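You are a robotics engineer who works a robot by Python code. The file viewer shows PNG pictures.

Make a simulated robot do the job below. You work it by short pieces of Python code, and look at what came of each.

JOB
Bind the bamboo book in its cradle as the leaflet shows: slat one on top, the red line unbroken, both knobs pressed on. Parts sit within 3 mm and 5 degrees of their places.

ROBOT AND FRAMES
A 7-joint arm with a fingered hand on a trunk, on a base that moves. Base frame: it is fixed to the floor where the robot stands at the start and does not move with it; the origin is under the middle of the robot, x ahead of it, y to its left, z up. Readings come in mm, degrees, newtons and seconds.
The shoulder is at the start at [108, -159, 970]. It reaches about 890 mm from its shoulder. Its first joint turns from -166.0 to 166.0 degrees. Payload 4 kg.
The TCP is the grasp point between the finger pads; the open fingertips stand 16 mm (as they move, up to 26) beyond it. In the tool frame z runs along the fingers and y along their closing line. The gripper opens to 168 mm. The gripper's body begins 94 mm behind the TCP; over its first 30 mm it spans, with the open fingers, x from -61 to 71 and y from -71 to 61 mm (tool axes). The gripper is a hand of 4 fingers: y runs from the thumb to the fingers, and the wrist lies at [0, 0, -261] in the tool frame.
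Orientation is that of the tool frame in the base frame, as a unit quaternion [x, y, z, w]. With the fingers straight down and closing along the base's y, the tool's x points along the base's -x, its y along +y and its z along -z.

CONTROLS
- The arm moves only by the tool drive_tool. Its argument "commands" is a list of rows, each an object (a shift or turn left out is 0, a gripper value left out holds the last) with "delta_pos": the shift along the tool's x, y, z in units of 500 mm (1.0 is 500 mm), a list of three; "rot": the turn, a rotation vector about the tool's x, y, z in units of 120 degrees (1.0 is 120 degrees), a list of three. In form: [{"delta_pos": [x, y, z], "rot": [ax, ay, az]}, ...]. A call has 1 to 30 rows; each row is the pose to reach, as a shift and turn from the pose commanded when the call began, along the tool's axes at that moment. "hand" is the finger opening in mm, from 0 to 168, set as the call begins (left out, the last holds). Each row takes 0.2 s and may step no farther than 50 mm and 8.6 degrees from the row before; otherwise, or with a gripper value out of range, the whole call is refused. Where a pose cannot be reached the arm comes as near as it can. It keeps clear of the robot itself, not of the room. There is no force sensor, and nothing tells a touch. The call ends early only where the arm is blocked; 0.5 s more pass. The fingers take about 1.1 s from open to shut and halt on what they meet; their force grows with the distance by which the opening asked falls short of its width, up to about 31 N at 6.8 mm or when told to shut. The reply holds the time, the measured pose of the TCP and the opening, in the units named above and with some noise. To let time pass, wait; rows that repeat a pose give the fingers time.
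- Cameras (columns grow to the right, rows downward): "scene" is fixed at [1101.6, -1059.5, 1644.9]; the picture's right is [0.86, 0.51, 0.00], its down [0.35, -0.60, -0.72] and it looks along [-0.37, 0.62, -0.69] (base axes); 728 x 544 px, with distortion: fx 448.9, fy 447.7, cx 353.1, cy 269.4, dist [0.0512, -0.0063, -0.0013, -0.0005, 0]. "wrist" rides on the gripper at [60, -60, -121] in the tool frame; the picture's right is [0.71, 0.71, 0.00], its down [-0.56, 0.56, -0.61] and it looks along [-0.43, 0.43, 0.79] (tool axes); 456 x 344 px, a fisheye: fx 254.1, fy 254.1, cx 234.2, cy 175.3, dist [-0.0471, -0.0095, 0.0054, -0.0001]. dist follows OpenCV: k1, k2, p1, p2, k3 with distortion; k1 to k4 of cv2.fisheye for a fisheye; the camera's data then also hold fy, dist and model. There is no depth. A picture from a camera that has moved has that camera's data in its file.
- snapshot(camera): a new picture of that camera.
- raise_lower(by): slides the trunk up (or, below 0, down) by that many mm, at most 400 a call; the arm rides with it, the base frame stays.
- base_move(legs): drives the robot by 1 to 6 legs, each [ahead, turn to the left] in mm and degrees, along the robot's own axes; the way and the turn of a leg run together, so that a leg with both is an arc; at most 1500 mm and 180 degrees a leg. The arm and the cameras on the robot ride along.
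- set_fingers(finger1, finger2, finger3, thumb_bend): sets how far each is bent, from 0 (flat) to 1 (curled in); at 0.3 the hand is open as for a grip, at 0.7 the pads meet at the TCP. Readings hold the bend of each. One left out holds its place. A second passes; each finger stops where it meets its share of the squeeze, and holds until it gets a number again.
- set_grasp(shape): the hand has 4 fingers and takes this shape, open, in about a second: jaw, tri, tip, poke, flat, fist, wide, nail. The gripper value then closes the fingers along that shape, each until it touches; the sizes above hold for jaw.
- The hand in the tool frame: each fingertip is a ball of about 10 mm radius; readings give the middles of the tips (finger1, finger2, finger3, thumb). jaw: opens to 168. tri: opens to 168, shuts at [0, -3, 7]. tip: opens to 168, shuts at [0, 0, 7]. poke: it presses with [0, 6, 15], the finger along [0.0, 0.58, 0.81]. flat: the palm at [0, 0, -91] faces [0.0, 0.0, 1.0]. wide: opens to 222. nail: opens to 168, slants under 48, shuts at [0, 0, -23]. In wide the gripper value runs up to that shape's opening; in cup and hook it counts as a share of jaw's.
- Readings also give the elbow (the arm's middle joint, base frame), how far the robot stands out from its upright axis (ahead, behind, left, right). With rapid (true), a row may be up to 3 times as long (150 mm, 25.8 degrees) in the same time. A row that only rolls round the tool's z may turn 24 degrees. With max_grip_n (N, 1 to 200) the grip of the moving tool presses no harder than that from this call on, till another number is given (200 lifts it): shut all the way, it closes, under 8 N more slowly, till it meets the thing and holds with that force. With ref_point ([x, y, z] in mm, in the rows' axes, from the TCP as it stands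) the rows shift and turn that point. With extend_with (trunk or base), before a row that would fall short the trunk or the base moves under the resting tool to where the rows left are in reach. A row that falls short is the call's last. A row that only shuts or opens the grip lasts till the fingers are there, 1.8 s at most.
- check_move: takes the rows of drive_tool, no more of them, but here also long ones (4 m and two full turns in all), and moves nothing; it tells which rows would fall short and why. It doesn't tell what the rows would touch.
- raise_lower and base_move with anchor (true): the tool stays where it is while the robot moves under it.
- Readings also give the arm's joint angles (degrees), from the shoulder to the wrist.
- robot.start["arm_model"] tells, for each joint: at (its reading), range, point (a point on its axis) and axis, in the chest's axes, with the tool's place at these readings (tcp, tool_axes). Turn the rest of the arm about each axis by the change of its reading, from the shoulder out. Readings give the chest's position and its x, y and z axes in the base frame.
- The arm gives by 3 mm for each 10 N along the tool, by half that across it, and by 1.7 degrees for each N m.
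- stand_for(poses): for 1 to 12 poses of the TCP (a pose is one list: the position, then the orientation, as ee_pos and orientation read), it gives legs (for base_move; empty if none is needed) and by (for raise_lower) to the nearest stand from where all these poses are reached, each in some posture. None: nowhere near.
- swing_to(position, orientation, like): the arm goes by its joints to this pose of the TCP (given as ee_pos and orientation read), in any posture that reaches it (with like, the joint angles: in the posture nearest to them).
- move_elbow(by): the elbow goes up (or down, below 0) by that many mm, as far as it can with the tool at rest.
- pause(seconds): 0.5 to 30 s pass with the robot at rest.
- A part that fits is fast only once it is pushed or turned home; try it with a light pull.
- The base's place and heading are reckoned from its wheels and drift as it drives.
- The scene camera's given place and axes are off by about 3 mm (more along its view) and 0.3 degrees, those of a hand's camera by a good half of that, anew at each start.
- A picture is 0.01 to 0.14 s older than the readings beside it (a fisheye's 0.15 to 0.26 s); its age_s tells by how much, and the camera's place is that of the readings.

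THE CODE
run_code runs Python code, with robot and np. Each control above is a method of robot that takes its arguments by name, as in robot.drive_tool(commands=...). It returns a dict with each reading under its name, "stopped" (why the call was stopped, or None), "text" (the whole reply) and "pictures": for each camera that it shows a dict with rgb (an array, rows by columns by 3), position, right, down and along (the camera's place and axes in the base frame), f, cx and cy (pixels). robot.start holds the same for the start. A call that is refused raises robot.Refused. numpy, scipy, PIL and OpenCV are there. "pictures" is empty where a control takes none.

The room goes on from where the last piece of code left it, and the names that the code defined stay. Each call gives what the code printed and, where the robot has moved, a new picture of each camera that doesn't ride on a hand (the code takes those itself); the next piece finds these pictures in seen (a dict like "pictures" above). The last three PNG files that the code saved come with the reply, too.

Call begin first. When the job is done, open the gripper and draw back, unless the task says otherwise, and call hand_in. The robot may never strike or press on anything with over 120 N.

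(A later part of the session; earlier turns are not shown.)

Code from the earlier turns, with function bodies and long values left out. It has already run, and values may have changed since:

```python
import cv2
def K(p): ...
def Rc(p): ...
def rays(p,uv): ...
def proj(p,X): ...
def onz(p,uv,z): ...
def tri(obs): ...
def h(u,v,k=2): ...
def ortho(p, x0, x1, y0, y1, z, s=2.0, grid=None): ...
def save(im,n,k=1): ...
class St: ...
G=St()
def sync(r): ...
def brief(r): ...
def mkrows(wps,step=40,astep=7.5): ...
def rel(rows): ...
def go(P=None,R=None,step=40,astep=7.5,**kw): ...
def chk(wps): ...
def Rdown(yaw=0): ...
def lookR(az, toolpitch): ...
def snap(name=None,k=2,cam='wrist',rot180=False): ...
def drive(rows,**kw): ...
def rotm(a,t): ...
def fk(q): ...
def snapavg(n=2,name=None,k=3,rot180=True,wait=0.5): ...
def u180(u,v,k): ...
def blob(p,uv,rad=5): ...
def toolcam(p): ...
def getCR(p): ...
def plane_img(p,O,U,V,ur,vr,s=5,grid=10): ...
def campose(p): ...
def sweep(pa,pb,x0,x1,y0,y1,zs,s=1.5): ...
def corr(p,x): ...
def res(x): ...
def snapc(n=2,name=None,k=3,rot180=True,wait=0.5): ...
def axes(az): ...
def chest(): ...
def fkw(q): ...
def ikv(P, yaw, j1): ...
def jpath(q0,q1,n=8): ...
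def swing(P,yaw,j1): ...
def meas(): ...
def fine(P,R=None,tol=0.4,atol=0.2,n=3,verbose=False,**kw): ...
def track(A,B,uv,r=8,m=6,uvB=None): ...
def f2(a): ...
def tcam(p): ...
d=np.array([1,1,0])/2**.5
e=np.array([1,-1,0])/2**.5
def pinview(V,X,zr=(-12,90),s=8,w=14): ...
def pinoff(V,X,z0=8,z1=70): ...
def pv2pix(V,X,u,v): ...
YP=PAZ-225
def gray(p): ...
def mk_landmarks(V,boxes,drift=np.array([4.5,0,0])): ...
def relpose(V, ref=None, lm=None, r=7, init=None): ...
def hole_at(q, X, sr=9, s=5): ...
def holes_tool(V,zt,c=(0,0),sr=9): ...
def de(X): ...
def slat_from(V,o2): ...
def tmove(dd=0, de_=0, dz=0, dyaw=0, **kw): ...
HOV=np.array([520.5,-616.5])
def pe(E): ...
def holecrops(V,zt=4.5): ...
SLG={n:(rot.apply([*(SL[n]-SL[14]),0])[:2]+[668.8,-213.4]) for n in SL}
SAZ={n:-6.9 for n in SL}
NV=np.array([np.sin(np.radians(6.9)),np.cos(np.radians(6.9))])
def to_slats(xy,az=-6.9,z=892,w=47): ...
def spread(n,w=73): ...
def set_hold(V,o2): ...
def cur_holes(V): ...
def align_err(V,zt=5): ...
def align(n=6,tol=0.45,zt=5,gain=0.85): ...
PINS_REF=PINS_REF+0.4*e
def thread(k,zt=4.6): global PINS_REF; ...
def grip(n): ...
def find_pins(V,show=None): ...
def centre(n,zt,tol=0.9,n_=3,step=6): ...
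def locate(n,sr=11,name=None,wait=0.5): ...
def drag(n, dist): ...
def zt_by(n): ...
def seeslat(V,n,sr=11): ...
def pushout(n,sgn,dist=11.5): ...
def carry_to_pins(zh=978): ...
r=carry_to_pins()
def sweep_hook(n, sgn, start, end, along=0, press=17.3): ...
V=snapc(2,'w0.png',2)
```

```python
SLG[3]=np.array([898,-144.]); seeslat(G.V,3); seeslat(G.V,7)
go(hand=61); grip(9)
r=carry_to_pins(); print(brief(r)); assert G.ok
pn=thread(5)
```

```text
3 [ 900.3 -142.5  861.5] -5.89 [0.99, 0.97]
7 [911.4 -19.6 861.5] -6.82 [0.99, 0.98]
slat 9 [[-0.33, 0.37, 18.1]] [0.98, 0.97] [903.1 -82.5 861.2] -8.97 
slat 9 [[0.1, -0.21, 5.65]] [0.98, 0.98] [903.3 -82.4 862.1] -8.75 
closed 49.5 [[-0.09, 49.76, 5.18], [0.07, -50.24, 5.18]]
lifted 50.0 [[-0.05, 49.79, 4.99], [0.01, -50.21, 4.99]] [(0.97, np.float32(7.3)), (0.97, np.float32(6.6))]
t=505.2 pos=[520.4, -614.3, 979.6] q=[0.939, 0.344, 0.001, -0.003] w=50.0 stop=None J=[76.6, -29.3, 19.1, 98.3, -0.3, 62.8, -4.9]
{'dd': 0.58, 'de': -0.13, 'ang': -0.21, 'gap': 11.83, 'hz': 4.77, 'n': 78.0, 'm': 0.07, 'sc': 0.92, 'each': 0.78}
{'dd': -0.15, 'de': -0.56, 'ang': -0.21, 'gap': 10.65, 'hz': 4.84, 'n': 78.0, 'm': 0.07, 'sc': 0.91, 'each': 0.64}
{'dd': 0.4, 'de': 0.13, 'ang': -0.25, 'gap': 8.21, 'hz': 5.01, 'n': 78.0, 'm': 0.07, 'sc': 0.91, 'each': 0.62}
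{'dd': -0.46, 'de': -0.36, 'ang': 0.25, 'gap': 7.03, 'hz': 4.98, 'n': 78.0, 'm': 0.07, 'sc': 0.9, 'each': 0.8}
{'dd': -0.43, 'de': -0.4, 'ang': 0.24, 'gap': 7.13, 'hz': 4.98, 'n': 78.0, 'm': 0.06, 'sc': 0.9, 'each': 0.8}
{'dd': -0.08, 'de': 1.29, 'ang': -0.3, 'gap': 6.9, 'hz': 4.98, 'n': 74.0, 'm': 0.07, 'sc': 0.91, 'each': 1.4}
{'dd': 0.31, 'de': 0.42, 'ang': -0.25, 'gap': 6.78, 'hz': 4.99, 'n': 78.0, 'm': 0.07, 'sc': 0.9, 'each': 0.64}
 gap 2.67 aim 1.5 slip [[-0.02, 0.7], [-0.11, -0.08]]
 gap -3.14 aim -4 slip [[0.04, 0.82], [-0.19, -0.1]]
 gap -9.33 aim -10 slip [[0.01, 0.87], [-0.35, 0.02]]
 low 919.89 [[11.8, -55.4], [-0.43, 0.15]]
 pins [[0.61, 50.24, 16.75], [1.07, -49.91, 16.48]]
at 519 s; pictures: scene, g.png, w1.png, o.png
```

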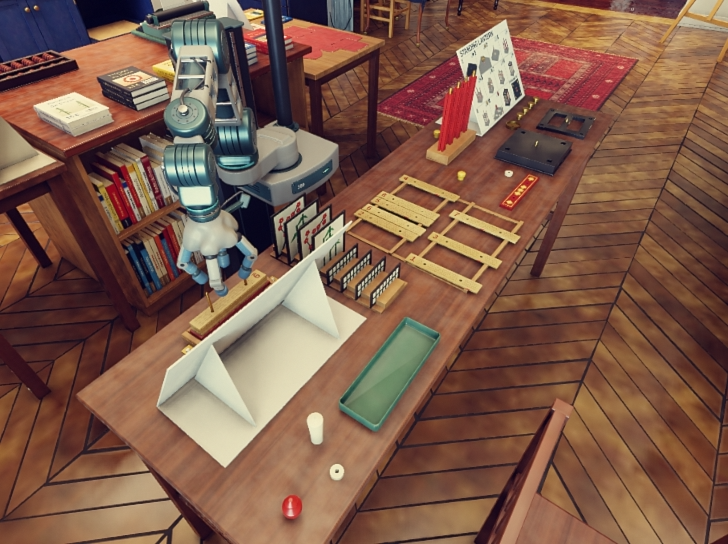

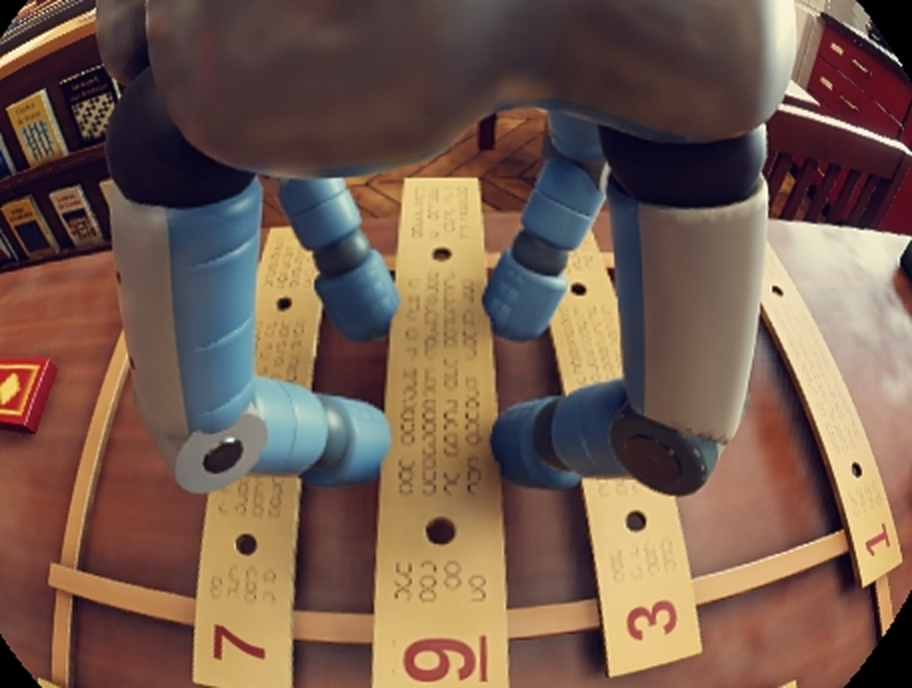

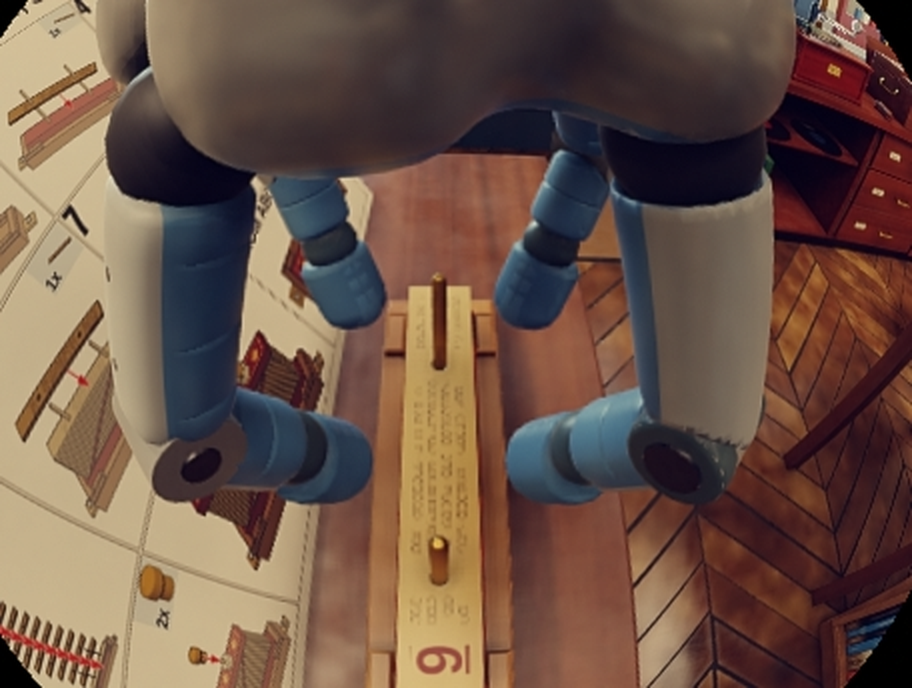

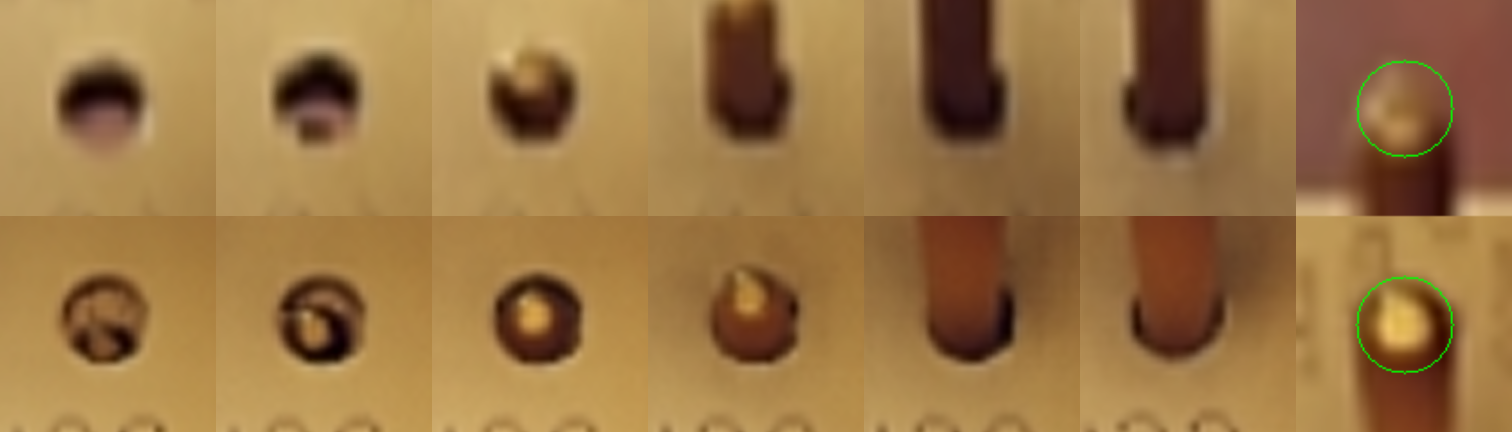

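```python
to_slats(SLG[8]); print(brief(G.r)); assert G.ok; locate(8); G.sz=0.5*G.sz+0.5*861.5
sweep_hook(8,+1,-22,9,press=17.0)
SLG[8]=SLG[8]+25*NV
go([*SLG[8],G.P[2]],step=20); locate(8,name='w0.png')
```

```text
t=524.2 pos=[688.1, -40.2, 892.0] q=[0.438, 0.899, -0.002, -0.001] w=45.6 stop=None J=[28.6, -70.9, 18.2, 119.5, 0.0, 42.5, -3.5]
slat 8 [[0.58, 2.87, 30.48]] [0.98, 0.98] [687.1 -36.6 861.5] -6.5 
 press [-0.87, -1.63, 2.23]
 end [-0.19, -1.39, 1.87]
slat 8 [[-9.45, 2.77, 30.77]] [0.73, 0.97] [686.3 -20.9 861.7] 2.05 BAD
Traceback (most recent call last):
  File "code84", line 5, in <module>
    go([*SLG[8],G.P[2]],step=20); locate(8,name='w0.png')
                                  ~~~~~~^^^^^^^^^^^^^^^^^
  File "code70", line 12, in locate
    assert ok
           ^^
AssertionError
at 533 s; pictures: scene, w0.png
```

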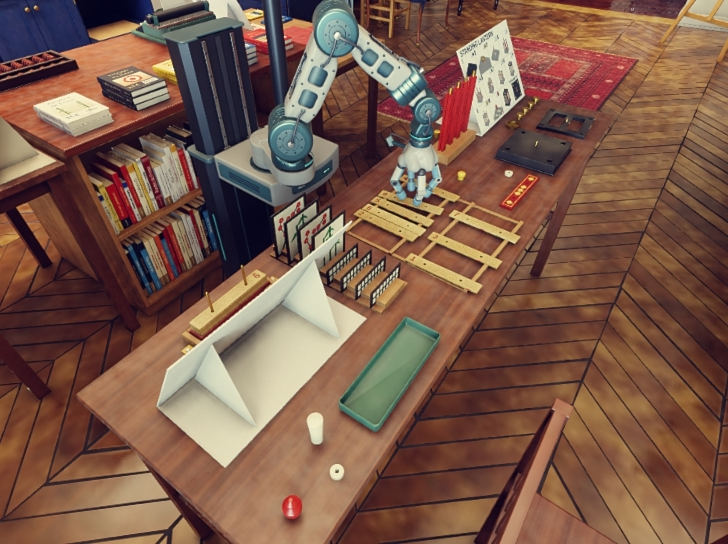

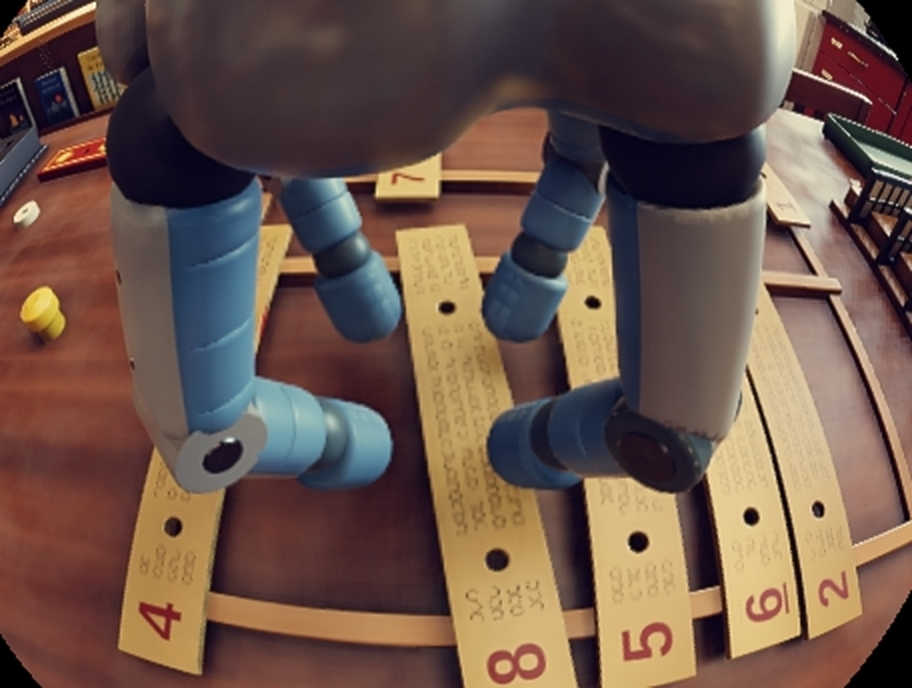

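```python
SLG[8]=np.array([687.1,-36.6]); SAZ[8]=-6.5; G.sz=861.5
sweep_hook(8,+1,-7.5,13,press=14.5)
SLG[8]=SLG[8]+30*NV
go([*SLG[8],892],step=20); locate(8,name='w0.png')
```

```text
press [0.75, 1.03, 4.4]
 end [-0.59, -1.74, 0.97]
slat 8 [[1.56, 4.1, 29.7]] [0.98, 0.97] [686.8  -4.8 862.3] -1.71
at 540 s; pictures: scene, w0.png
```

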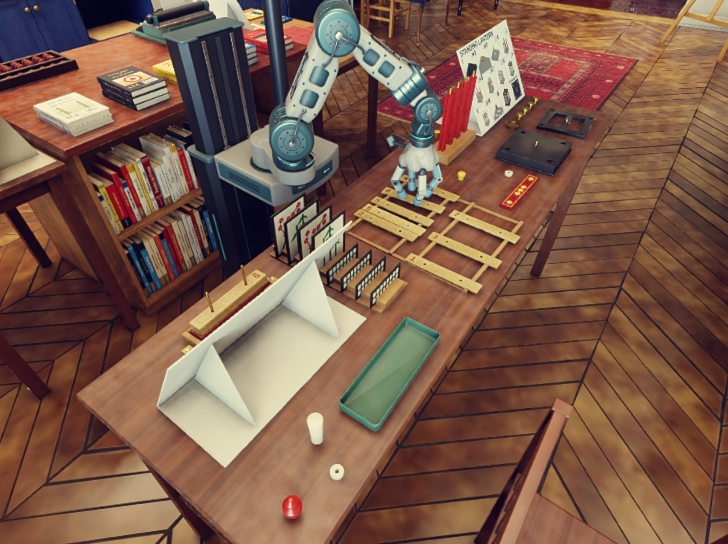

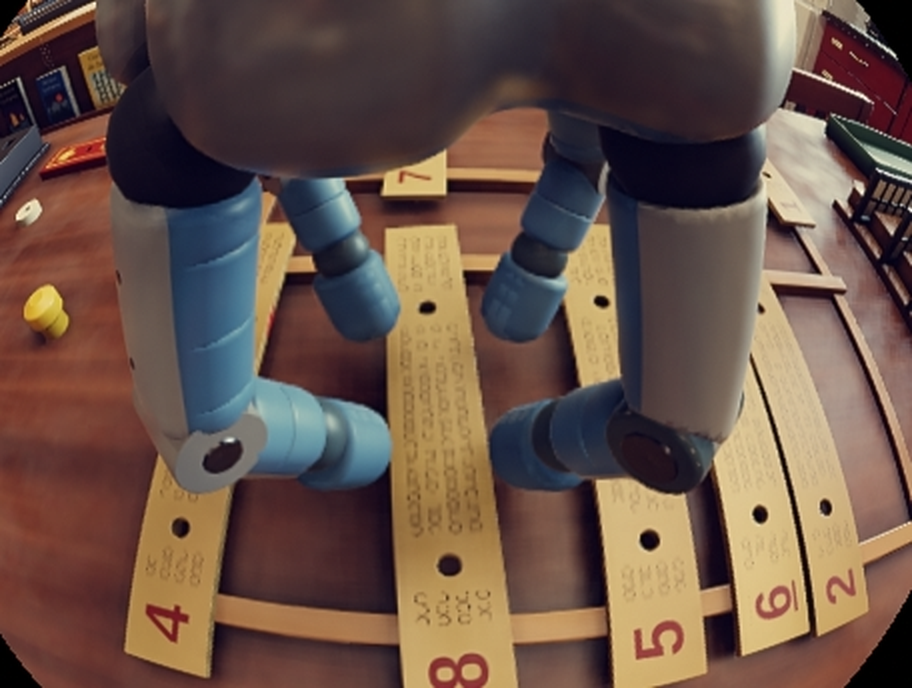

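```python
seeslat(G.V,5); seeslat(G.V,4)
go(hand=61); grip(8)
r=carry_to_pins(); print(brief(r)); assert G.ok
pn=thread(6)
```

```text
5 [683.5 -72.8 861.5] -6.26 [0.99, 0.92]
4 [696.1  81.3 861.5] -5.37 [0.98, 0.25]
slat 8 [[-0.77, -0.44, 17.14]] [0.97, 0.98] [687.2  -5.6 863.2] -1.65 
slat 8 [[-0.29, 0.27, 7.7]] [0.98, 0.98] [686.9  -5.9 862. ] -1.49 
slat 8 [[-0.07, 0.07, 5.93]] [0.97, 0.98] [686.9  -5.9 862.5] -1.84 
closed 48.2 [[0.92, 49.73, 5.44], [0.73, -50.27, 5.44]]
lifted 48.1 [[0.92, 49.86, 5.14], [0.67, -50.14, 5.14]] [(0.95, np.float32(7.0)), (0.97, np.float32(6.7))]
t=555.2 pos=[519.6, -617.0, 979.2] q=[0.939, 0.343, -0.002, 0.003] w=48.0 stop=None J=[75.4, -28.1, 18.6, 99.2, 0.6, 62.0, -5.8]
{'dd': -0.06, 'de': 1.02, 'ang': -0.44, 'gap': 10.47, 'hz': 4.89, 'n': 78.0, 'm': 0.05, 'sc': 0.93, 'each': 1.18}
{'dd': 0.68, 'de': -0.05, 'ang': 0.15, 'gap': 10.62, 'hz': 4.63, 'n': 78.0, 'm': 0.09, 'sc': 0.87, 'each': 0.81}
{'dd': -0.44, 'de': -0.53, 'ang': 0.1, 'gap': 10.42, 'hz': 4.59, 'n': 78.0, 'm': 0.06, 'sc': 0.88, 'each': 0.8}
{'dd': -0.61, 'de': -0.44, 'ang': 0.12, 'gap': 8.05, 'hz': 4.6, 'n': 78.0, 'm': 0.06, 'sc': 0.87, 'each': 0.88}
{'dd': -0.61, 'de': -0.36, 'ang': 0.11, 'gap': 8.08, 'hz': 4.59, 'n': 78.0, 'm': 0.06, 'sc': 0.88, 'each': 0.83}
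{'dd': 0.84, 'de': -0.05, 'ang': -0.31, 'gap': 8.61, 'hz': 4.59, 'n': 78.0, 'm': 0.06, 'sc': 0.88, 'each': 1.12}
{'dd': -0.48, 'de': 0.19, 'ang': 0.07, 'gap': 8.62, 'hz': 4.59, 'n': 78.0, 'm': 0.07, 'sc': 0.88, 'each': 0.56}
 gap 0.38 aim 1.5 slip [[0.02, 0.02], [-0.03, 0.02]]
 gap -3.78 aim -4 slip [[-0.04, 0.12], [0.19, -0.01]]
 gap -10.37 aim -10 slip [[0.04, 0.81], [0.52, 0.19]]
 low 922.67 [[-10.15, 3.58], [0.38, 0.16]]
 pins [[0.71, 49.81, 13.94], [0.34, -50.34, 14.15]]
at 568 s; pictures: scene, g.png, w1.png, o.png
```

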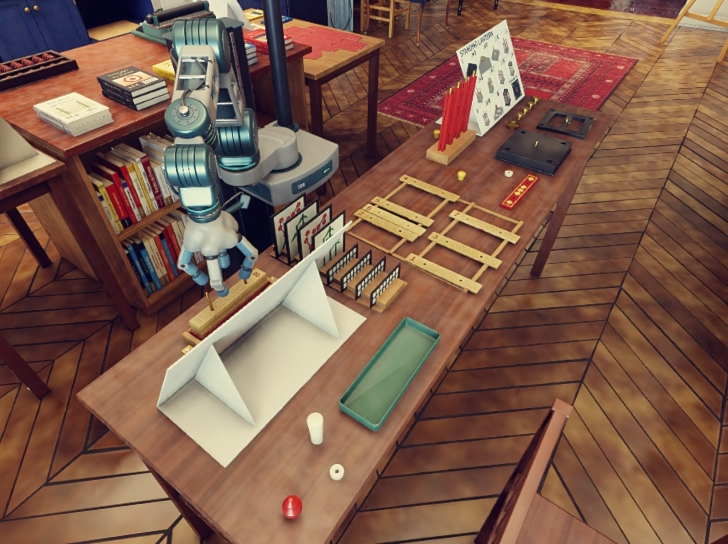

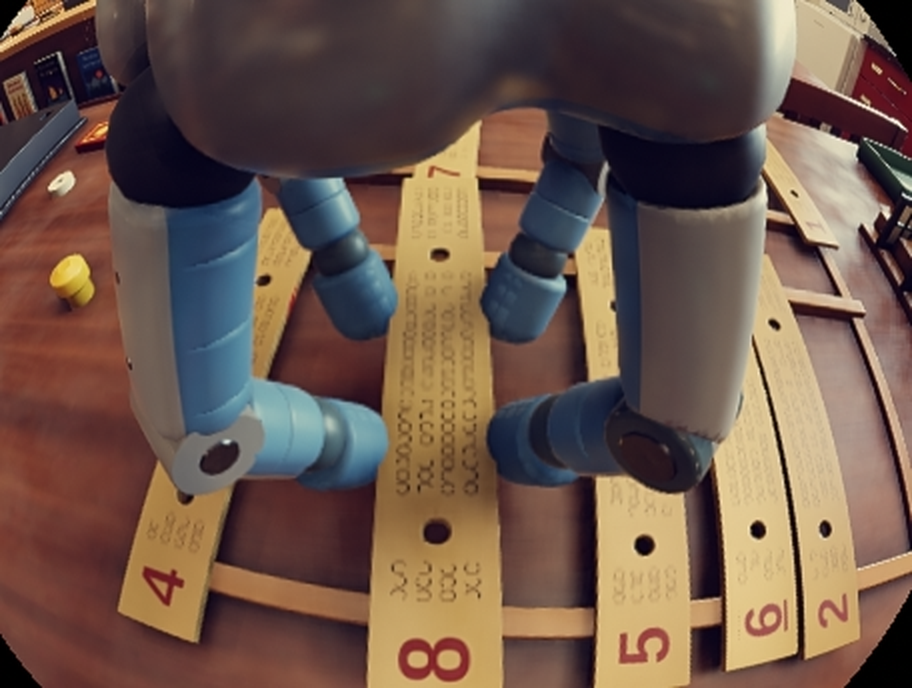

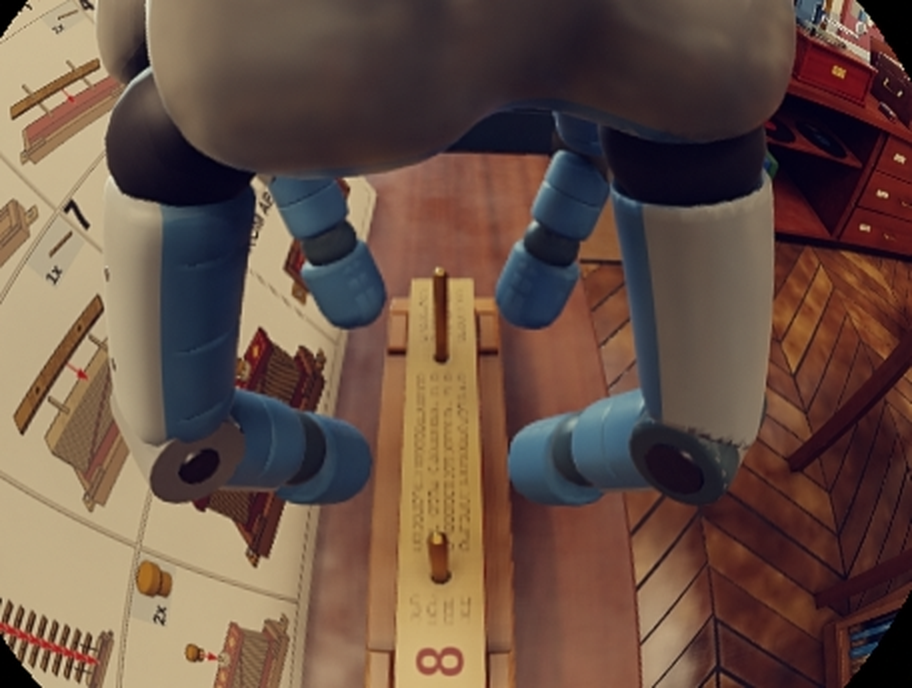

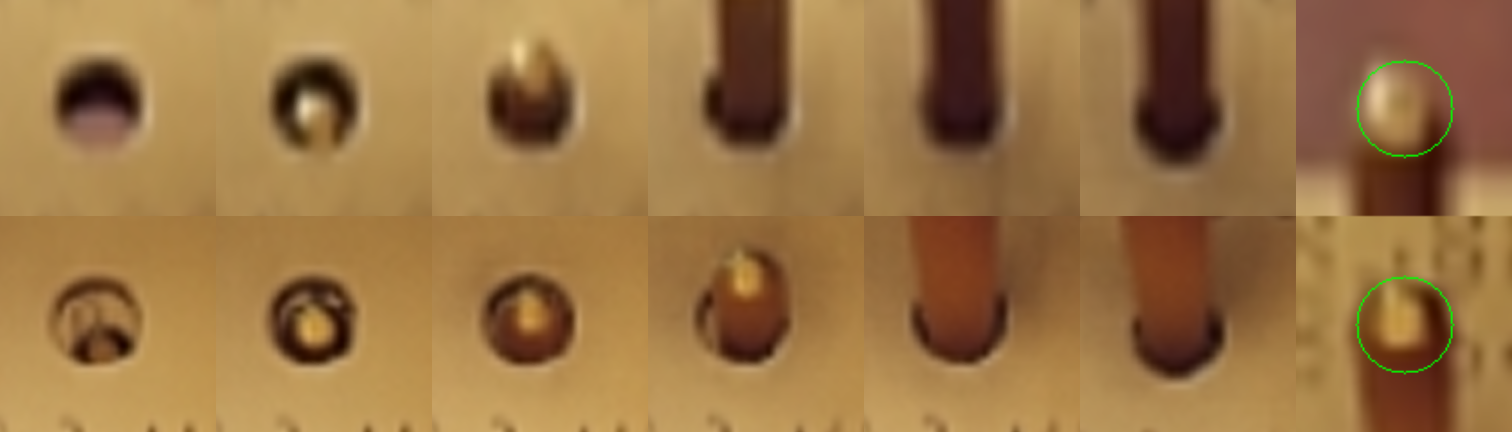

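```python
def fetch(n):
    to_slats(SLG[n],SAZ[n],w=61); print(brief(G.r)); assert G.ok; locate(n); grip(n)
    r=carry_to_pins(); print(brief(r)); assert G.ok
    return thread(14-n)
pn=fetch(7)
```

```text
t=574.2 pos=[911.6, -18.6, 892.3] q=[0.438, 0.899, -0.001, 0.001] w=61.0 stop=None J=[10.5, -37.6, 51.5, 63.0, 0.3, 65.6, -18.9]
slat 7 [[-1.45, 0.23, 30.8]] [0.99, 0.97] [911.  -21.  861.2] -6.86 
slat 7 [[0.95, -0.53, 18.54]] [0.98, 0.98] [911.6 -20.1 860.7] -6.91 
slat 7 [[0.56, 0.07, 5.54]] [0.98, 0.98] [911.6 -19.6 861.6] -6.93 
slat 7 [[-0.25, 0.83, 6.58]] [0.98, 0.98] [910.7 -19.7 861.5] -6.94 
closed 47.7 [[1.35, 50.07, 4.34], [0.59, -49.92, 4.34]]
lifted 48.4 [[1.42, 49.87, 4.14], [0.67, -50.12, 4.14]] [(0.94, np.float32(7.2)), (0.96, np.float32(6.4))]
t=589.9 pos=[521.1, -617.1, 978.9] q=[0.94, 0.342, 0.0, 0.001] w=47.4 stop=None J=[77.4, -30.5, 19.3, 98.1, 0.2, 62.5, -4.8]
{'dd': -0.69, 'de': 1.56, 'ang': -0.73, 'gap': 11.71, 'hz': 4.21, 'n': 74.0, 'm': 0.06, 'sc': 0.67, 'each': 2.11}
{'dd': 0.19, 'de': 0.27, 'ang': -0.07, 'gap': 12.33, 'hz': 3.95, 'n': 78.0, 'm': 0.06, 'sc': 0.69, 'each': 0.37}
{'dd': -0.29, 'de': -0.51, 'ang': 0.03, 'gap': 6.96, 'hz': 4.17, 'n': 78.0, 'm': 0.06, 'sc': 0.67, 'each': 0.66}
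{'dd': -0.27, 'de': -0.53, 'ang': -0.02, 'gap': 7.05, 'hz': 3.86, 'n': 78.0, 'm': 0.06, 'sc': 0.68, 'each': 0.65}
{'dd': 0.46, 'de': 0.34, 'ang': 0.03, 'gap': 6.16, 'hz': 4.63, 'n': 76.0, 'm': 0.06, 'sc': 0.62, 'each': 0.65}
{'dd': 0.56, 'de': 0.41, 'ang': 0.03, 'gap': 6.28, 'hz': 4.51, 'n': 76.0, 'm': 0.06, 'sc': 0.64, 'each': 0.76}
{'dd': -0.19, 'de': -0.05, 'ang': -0.01, 'gap': 6.37, 'hz': 4.29, 'n': 78.0, 'm': 0.06, 'sc': 0.69, 'each': 0.22}
 gap 1.58 aim 1.5 slip [[-0.0, -0.76], [-0.05, 0.05]]
 gap -4.05 aim -4 slip [[0.0, 0.13], [0.01, -0.0]]
 gap -9.86 aim -10 slip [[0.07, 1.97], [-0.01, 0.05]]
Traceback (most recent call last):
  File "code87", line 6, in <module>
    pn=fetch(7)
  File "code87", line 5, in fetch
    return thread(14-n)
  File "code67", line 15, in thread
    save(np.hstack(ims),'o.png'); save(V['rgb'][::-1,::-1].copy(),'w1.png',2); raise Exception('not through')
                                                                               ^^^^^^^^^^^^^^^^^^^^^^^^^^^^^^
Exception: not through
at 598 s; pictures: scene, g.png, o.png, w1.png
```

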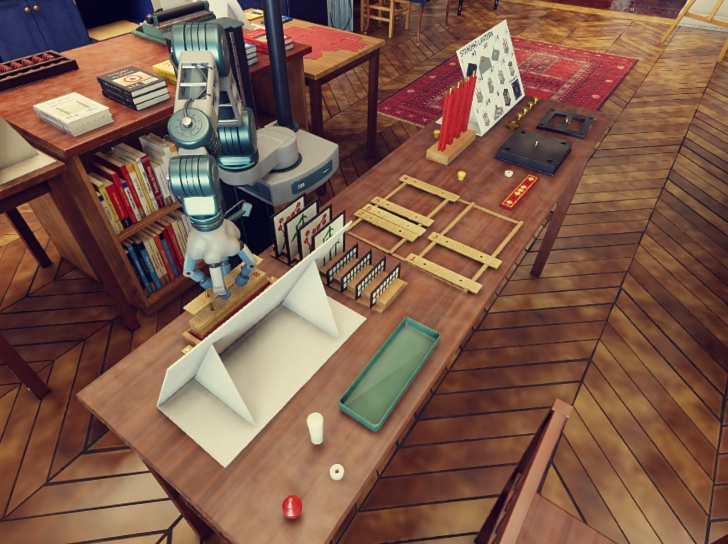

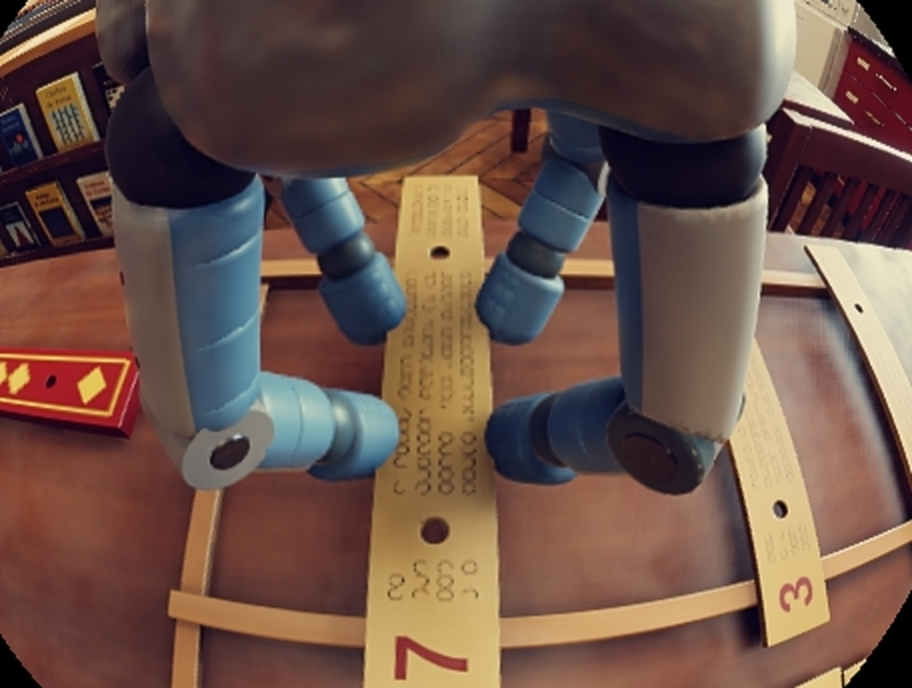

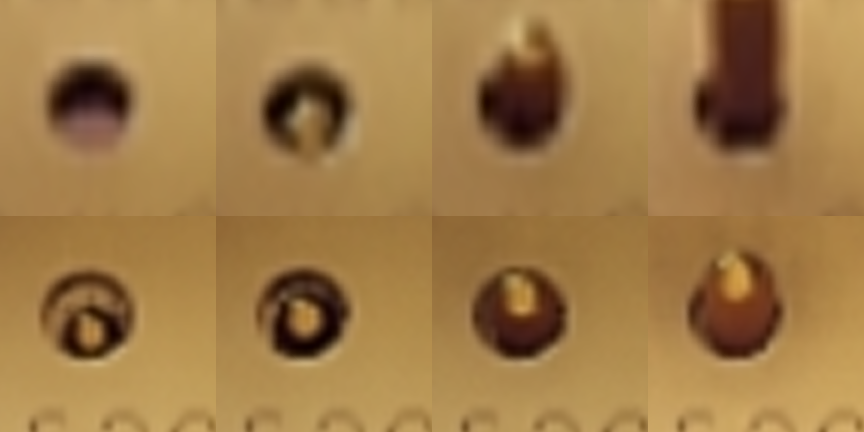

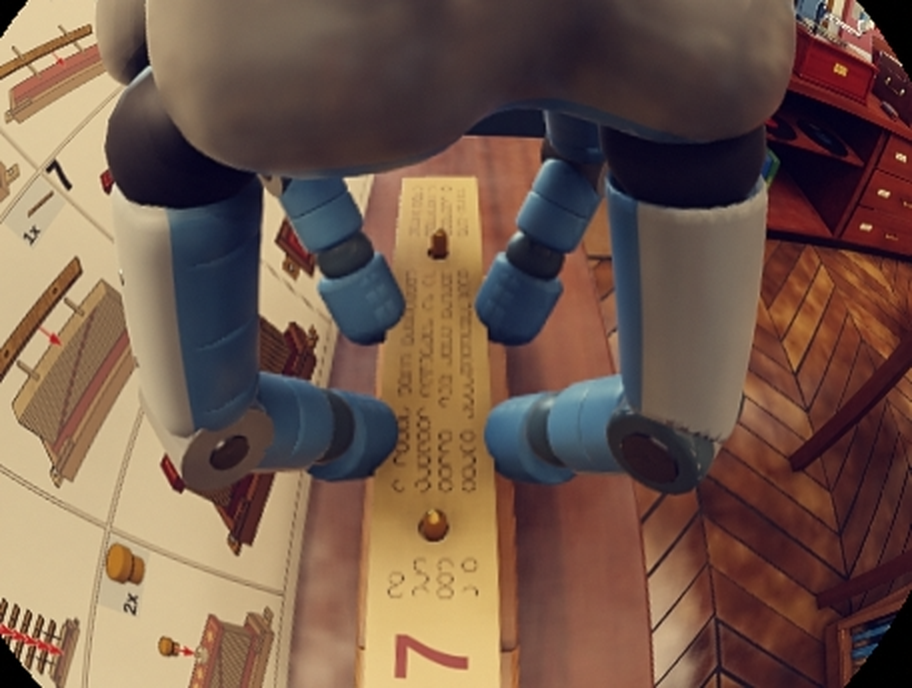

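```python
def finish(k,zpin,hz,ims,th=4):
    zr=min(zpin-82.5+4*k+20.3,G.P[2]); go([*G.P[:2],zr],step=5); V=snapc(1,wait=0); ims.append(holecrops(V,hz)); print(' low',f2(zr))
    go(hand=62); V=snapc(1); ims.append(holecrops(V,16.3))
    go([*G.P[:2],978],step=20); V=snapc(2,'w1.png',2); G.Vend=V
    pn,im=find_pins(V); im=cv2.resize(im,(216,432)); save(np.hstack(ims+[im]),'o.png'); return pn
def thread(k,zt=4.6):
    G.r=robot.pause(seconds=0.5)
    E,V=align(3,0.8,zt); assert E is not None
    tmove(0,0,-(E['gap']-7.5),step=3); E,V=align(6,0.7,zt,0.7); assert E is not None and E['each']<1.15
    V0=V; g0=E['gap']; z0=G.P[2]; hz=E['hz']; ims=[holecrops(V,hz)]
    feats=[u180(548,265,2.5),u180(548,800,2.5)]
    for tgt in (1.5,-4,-9):
        go([*G.P[:2],z0-g0+tgt],step=2.5); V=snapc(1,wait=0); ims.append(holecrops(V,hz))
        R_,t_,n_,m_=relpose(V); gap=(R_.apply(PINS_REF)+t_)[:,2].mean()-hz; sh=[track(V0,V,f,10) for f in (feats if tgt>-5 else feats[1:])]
        print(' gap',f2(gap),'aim',tgt,'slip',f2(sh))
        if gap-tgt>2.3 or np.abs(sh).max()>1.6:
            save(np.hstack(ims),'o.png'); save(V['rgb'][::-1,::-1].copy(),'w1.png',2); raise Exception('not through')
    return finish(k,z0-g0-hz,hz,ims)
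print(G.P); pn=finish(7,G.P[2]+10-4.3,4.3,[])
```

```text
[ 520.4 -615.4  956.8]
 low 928.3
at 603 s; pictures: scene, w1.png, o.png
```

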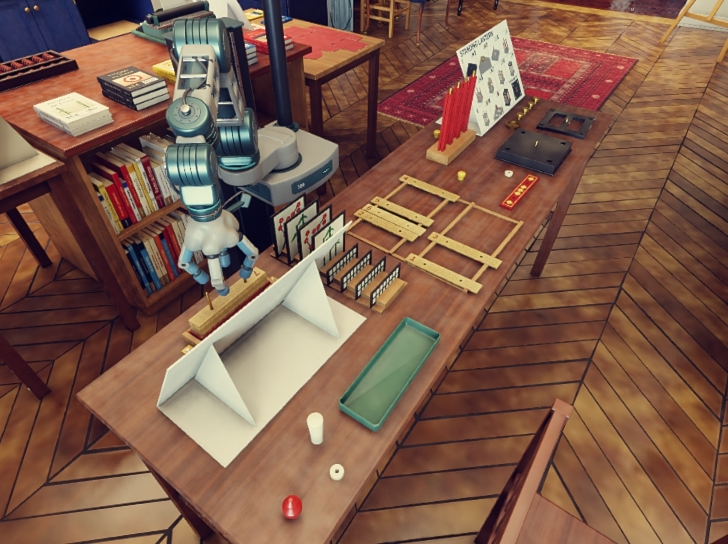

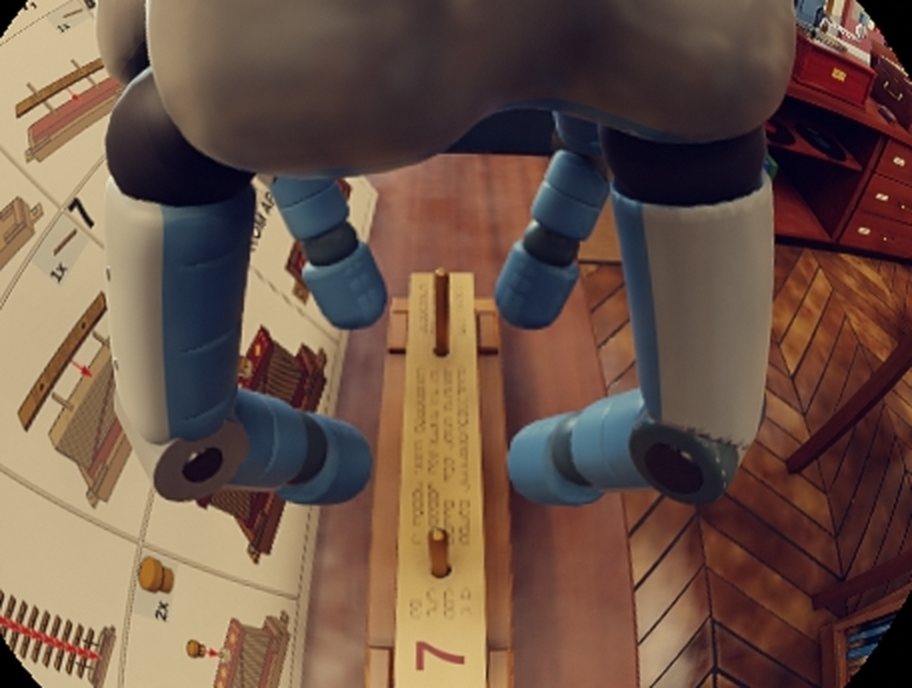

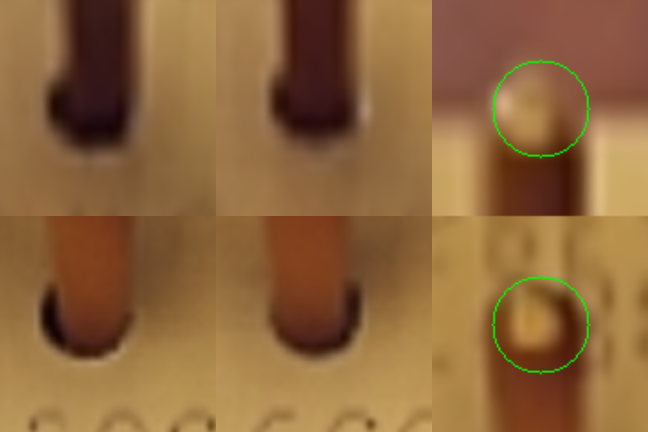

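```python
to_slats(SLG[5],SAZ[5]); print(brief(G.r)); assert G.ok; locate(5); G.sz=0.5*G.sz+0.5*861.5
sweep_hook(5,+1,-18.5,6,press=16.0); SLG[5]=SLG[5]+22*NV
go([*SLG[2],892],step=25); locate(2); G.sz=0.5*G.sz+0.5*861.5; S2=SLG[2].copy(); A2_=SAZ[2]
sweep_hook(2,-1,-22,2,press=16.5)
go([*(SLG[2]-10*NV),892],step=25); V=snapc(2,'w0.png',2)
```

```text
t=607.7 pos=[682.3, -71.5, 891.7] q=[0.434, 0.901, 0.0, 0.003] w=47.6 stop=None J=[32.8, -72.1, 16.4, 122.4, 0.3, 41.2, -7.4]
slat 5 [[-2.53, -0.17, 30.84]] [0.98, 0.98] [683.4 -75.4 861.2] -6.21 
 press [0.12, 1.44, 0.1]
 end [-0.17, -0.97, 1.11]
slat 2 [[-0.24, 2.04, 29.62]] [0.97, 0.98] [ 672.4 -156.1  862.4] -6.48 
 press [0.27, 0.11, 2.77]
 end [-1.01, -1.0, 0.04]
at 624 s; pictures: scene, w0.png
```

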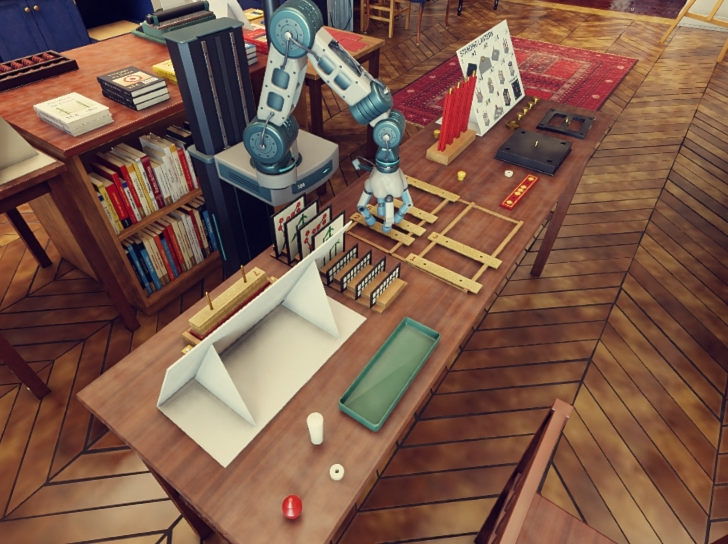

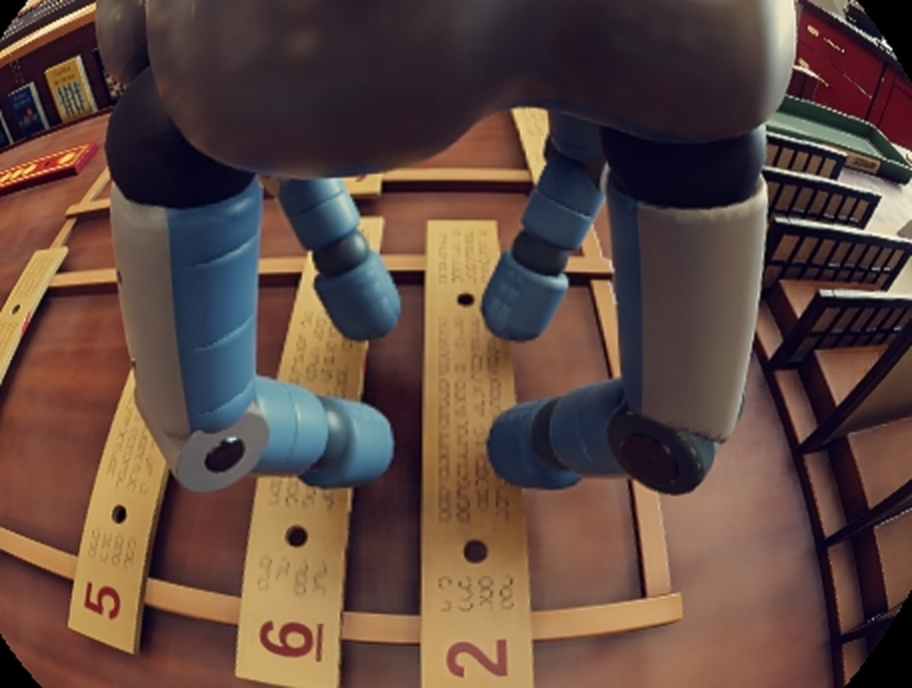

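```python
SLG[2]=SLG[2]-19*NV; locate(2); G.sz=861.5
sweep_hook(2,-1,-19,-9,press=15.5); SLG[2]=SLG[2]-7*NV
go([*SLG[6],892],step=25,hand=61); locate(6); seeslat(G.V,2); seeslat(G.V,5)
grip(6)
r=carry_to_pins(); print(brief(r)); assert G.ok
pn=thread(8)
```

```text
slat 2 [[-9.88, -0.72, 30.46]] [0.94, 0.92] [ 670.8 -176.   861.5] -5.99 
 press [0.02, 2.04, -0.02]
 end [0.04, 1.53, -0.24]
slat 6 [[-1.56, 1.53, 31.07]] [0.98, 0.97] [ 680.9 -122.4  860.9] -6.84 
2 [ 670.7 -186.2  861.5] -5.78 [0.99, 0.97]
5 [686.5 -53.  861.5] -7.37 [0.99, 0.97]
slat 6 [[0.8, 0.22, 17.38]] [0.97, 0.98] [ 680.7 -121.6  861.5] -7.22 
slat 6 [[-0.63, 0.42, 6.27]] [0.98, 0.98] [ 680.2 -122.2  861.8] -7.09 
closed 49.4 [[0.34, 49.59, 5.54], [0.17, -50.41, 5.54]]
lifted 48.9 [[0.41, 49.73, 5.26], [0.11, -50.27, 5.26]] [(0.96, np.float32(7.0)), (0.98, np.float32(6.6))]
t=643.8 pos=[518.8, -618.0, 978.4] q=[0.939, 0.344, 0.0, 0.0] w=48.7 stop=None J=[77.4, -30.3, 19.4, 98.1, 0.0, 62.5, -5.2]
{'dd': 0.84, 'de': 2.01, 'ang': -0.3, 'gap': 10.59, 'hz': 5.11, 'n': 78.0, 'm': 0.06, 'sc': 0.92, 'each': 2.22}
{'dd': 0.31, 'de': -0.04, 'ang': -0.27, 'gap': 10.46, 'hz': 5.1, 'n': 78.0, 'm': 0.05, 'sc': 0.89, 'each': 0.56}
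{'dd': 0.39, 'de': -1.17, 'ang': -0.23, 'gap': 8.18, 'hz': 5.07, 'n': 78.0, 'm': 0.06, 'sc': 0.89, 'each': 1.38}
{'dd': -0.17, 'de': -0.29, 'ang': -0.27, 'gap': 6.92, 'hz': 4.89, 'n': 78.0, 'm': 0.06, 'sc': 0.88, 'each': 0.46}
 gap 3.05 aim 1.5 slip [[0.01, -0.35], [-0.08, 0.12]]
 gap -2.68 aim -4 slip [[-0.01, -0.53], [0.14, 0.08]]
 gap -8.48 aim -9 slip [[0.13, 0.14]]
 low 933.03
at 654 s; pictures: scene, g.png, w1.png, o.png
```

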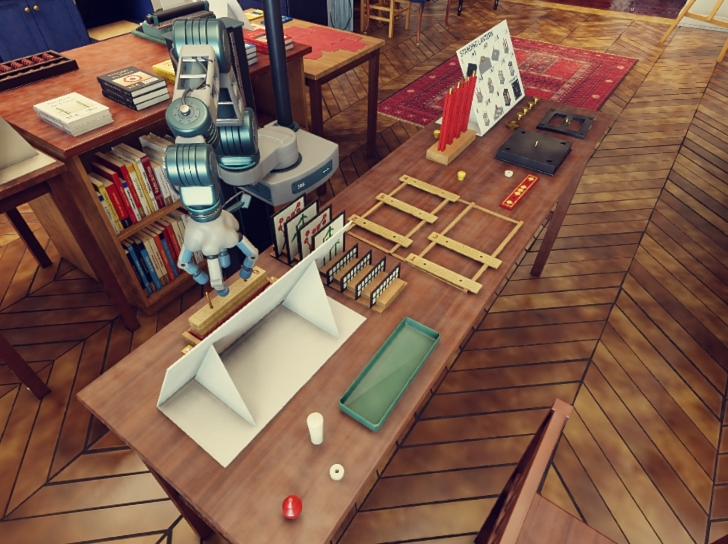

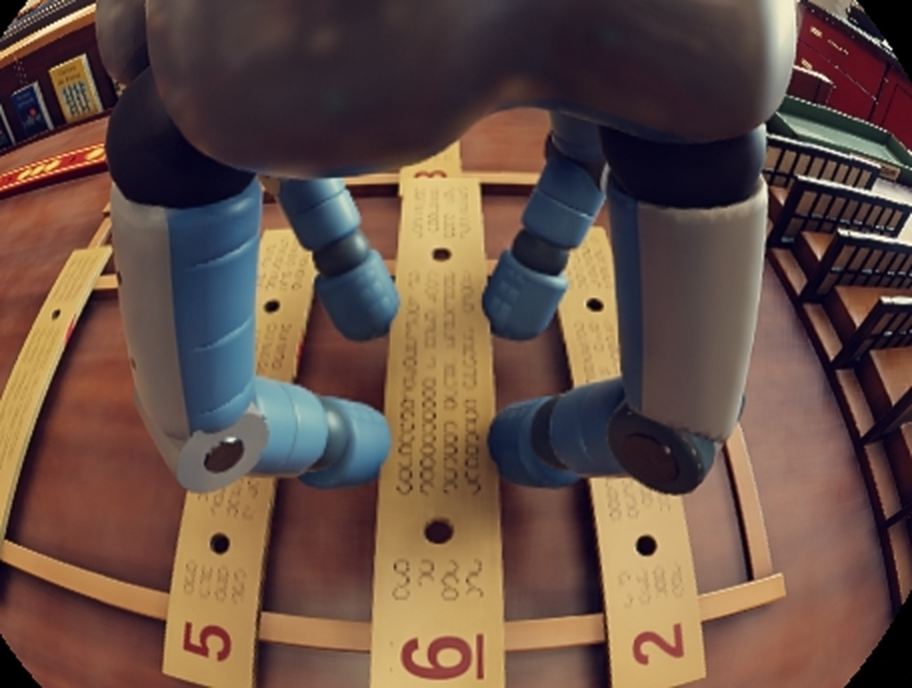

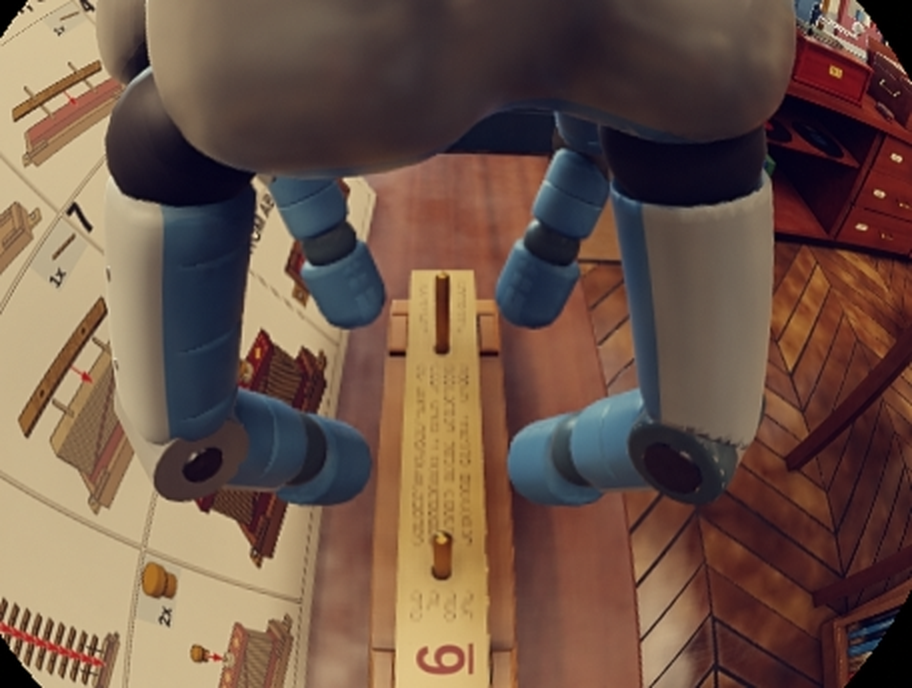

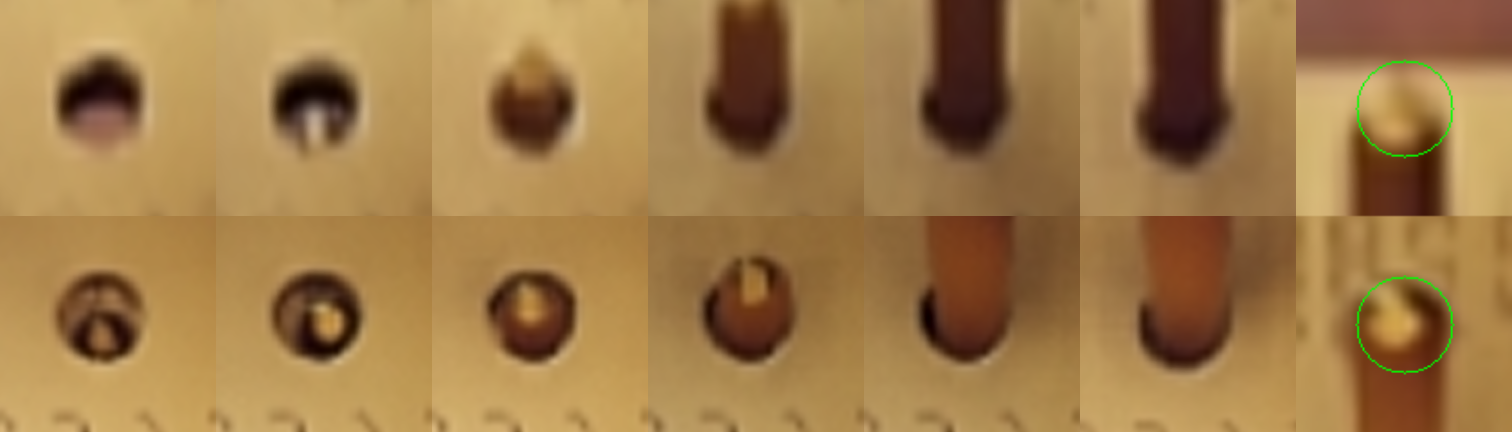

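```python
pn=fetch(5)
```

```text
t=659.3 pos=[686.7, -51.1, 891.8] q=[0.444, 0.896, 0.001, 0.002] w=58.7 stop=None J=[29.0, -70.0, 16.9, 121.8, 0.1, 41.1, -4.2]
slat 5 [[-0.07, 0.65, 29.35]] [0.98, 0.98] [685.8 -53.  862.6] -7.38 
slat 5 [[1.07, -0.76, 18.9]] [0.97, 0.98] [686.7 -52.1 861.7] -7.36 
slat 5 [[0.11, 0.46, 17.76]] [0.98, 0.98] [686.3 -51.9 862. ] -7.36 
slat 5 [[-0.2, 0.66, 6.75]] [0.98, 0.98] [685.6 -52.  861.7] -7.44 
closed 46.4 [[1.15, 50.76, 5.76], [-0.12, -49.23, 5.76]]
lifted 47.7 [[1.1, 50.73, 5.6], [-0.19, -49.27, 5.6]] [(0.95, np.float32(7.0)), (0.97, np.float32(6.6))]
t=673.0 pos=[520.2, -616.7, 978.1] q=[0.939, 0.344, 0.0, -0.001] w=47.0 stop=None J=[75.8, -28.2, 19.0, 98.9, -0.2, 62.1, -5.5]
{'dd': -0.3, 'de': 0.11, 'ang': -0.74, 'gap': 9.17, 'hz': 5.63, 'n': 77.0, 'm': 0.06, 'sc': 0.87, 'each': 0.97}
{'dd': -0.24, 'de': 0.04, 'ang': -0.28, 'gap': 8.98, 'hz': 5.62, 'n': 78.0, 'm': 0.06, 'sc': 0.88, 'each': 0.5}
{'dd': 0.37, 'de': -0.65, 'ang': -0.27, 'gap': 8.01, 'hz': 5.62, 'n': 77.0, 'm': 0.07, 'sc': 0.88, 'each': 0.94}
{'dd': 0.33, 'de': -0.57, 'ang': -0.28, 'gap': 7.83, 'hz': 5.62, 'n': 77.0, 'm': 0.07, 'sc': 0.88, 'each': 0.86}
{'dd': -0.26, 'de': 0.4, 'ang': 0.2, 'gap': 8.59, 'hz': 5.63, 'n': 77.0, 'm': 0.07, 'sc': 0.88, 'each': 0.55}
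 gap 1.84 aim 1.5 slip [[-0.02, -0.01], [0.01, -0.01]]
 gap -3.9 aim -4 slip [[0.01, -0.06], [-0.06, -0.02]]
 gap -9.35 aim -9 slip [[-0.08, -0.02]]
 low 936.1
at 684 s; pictures: scene, g.png, w1.png, o.png
```

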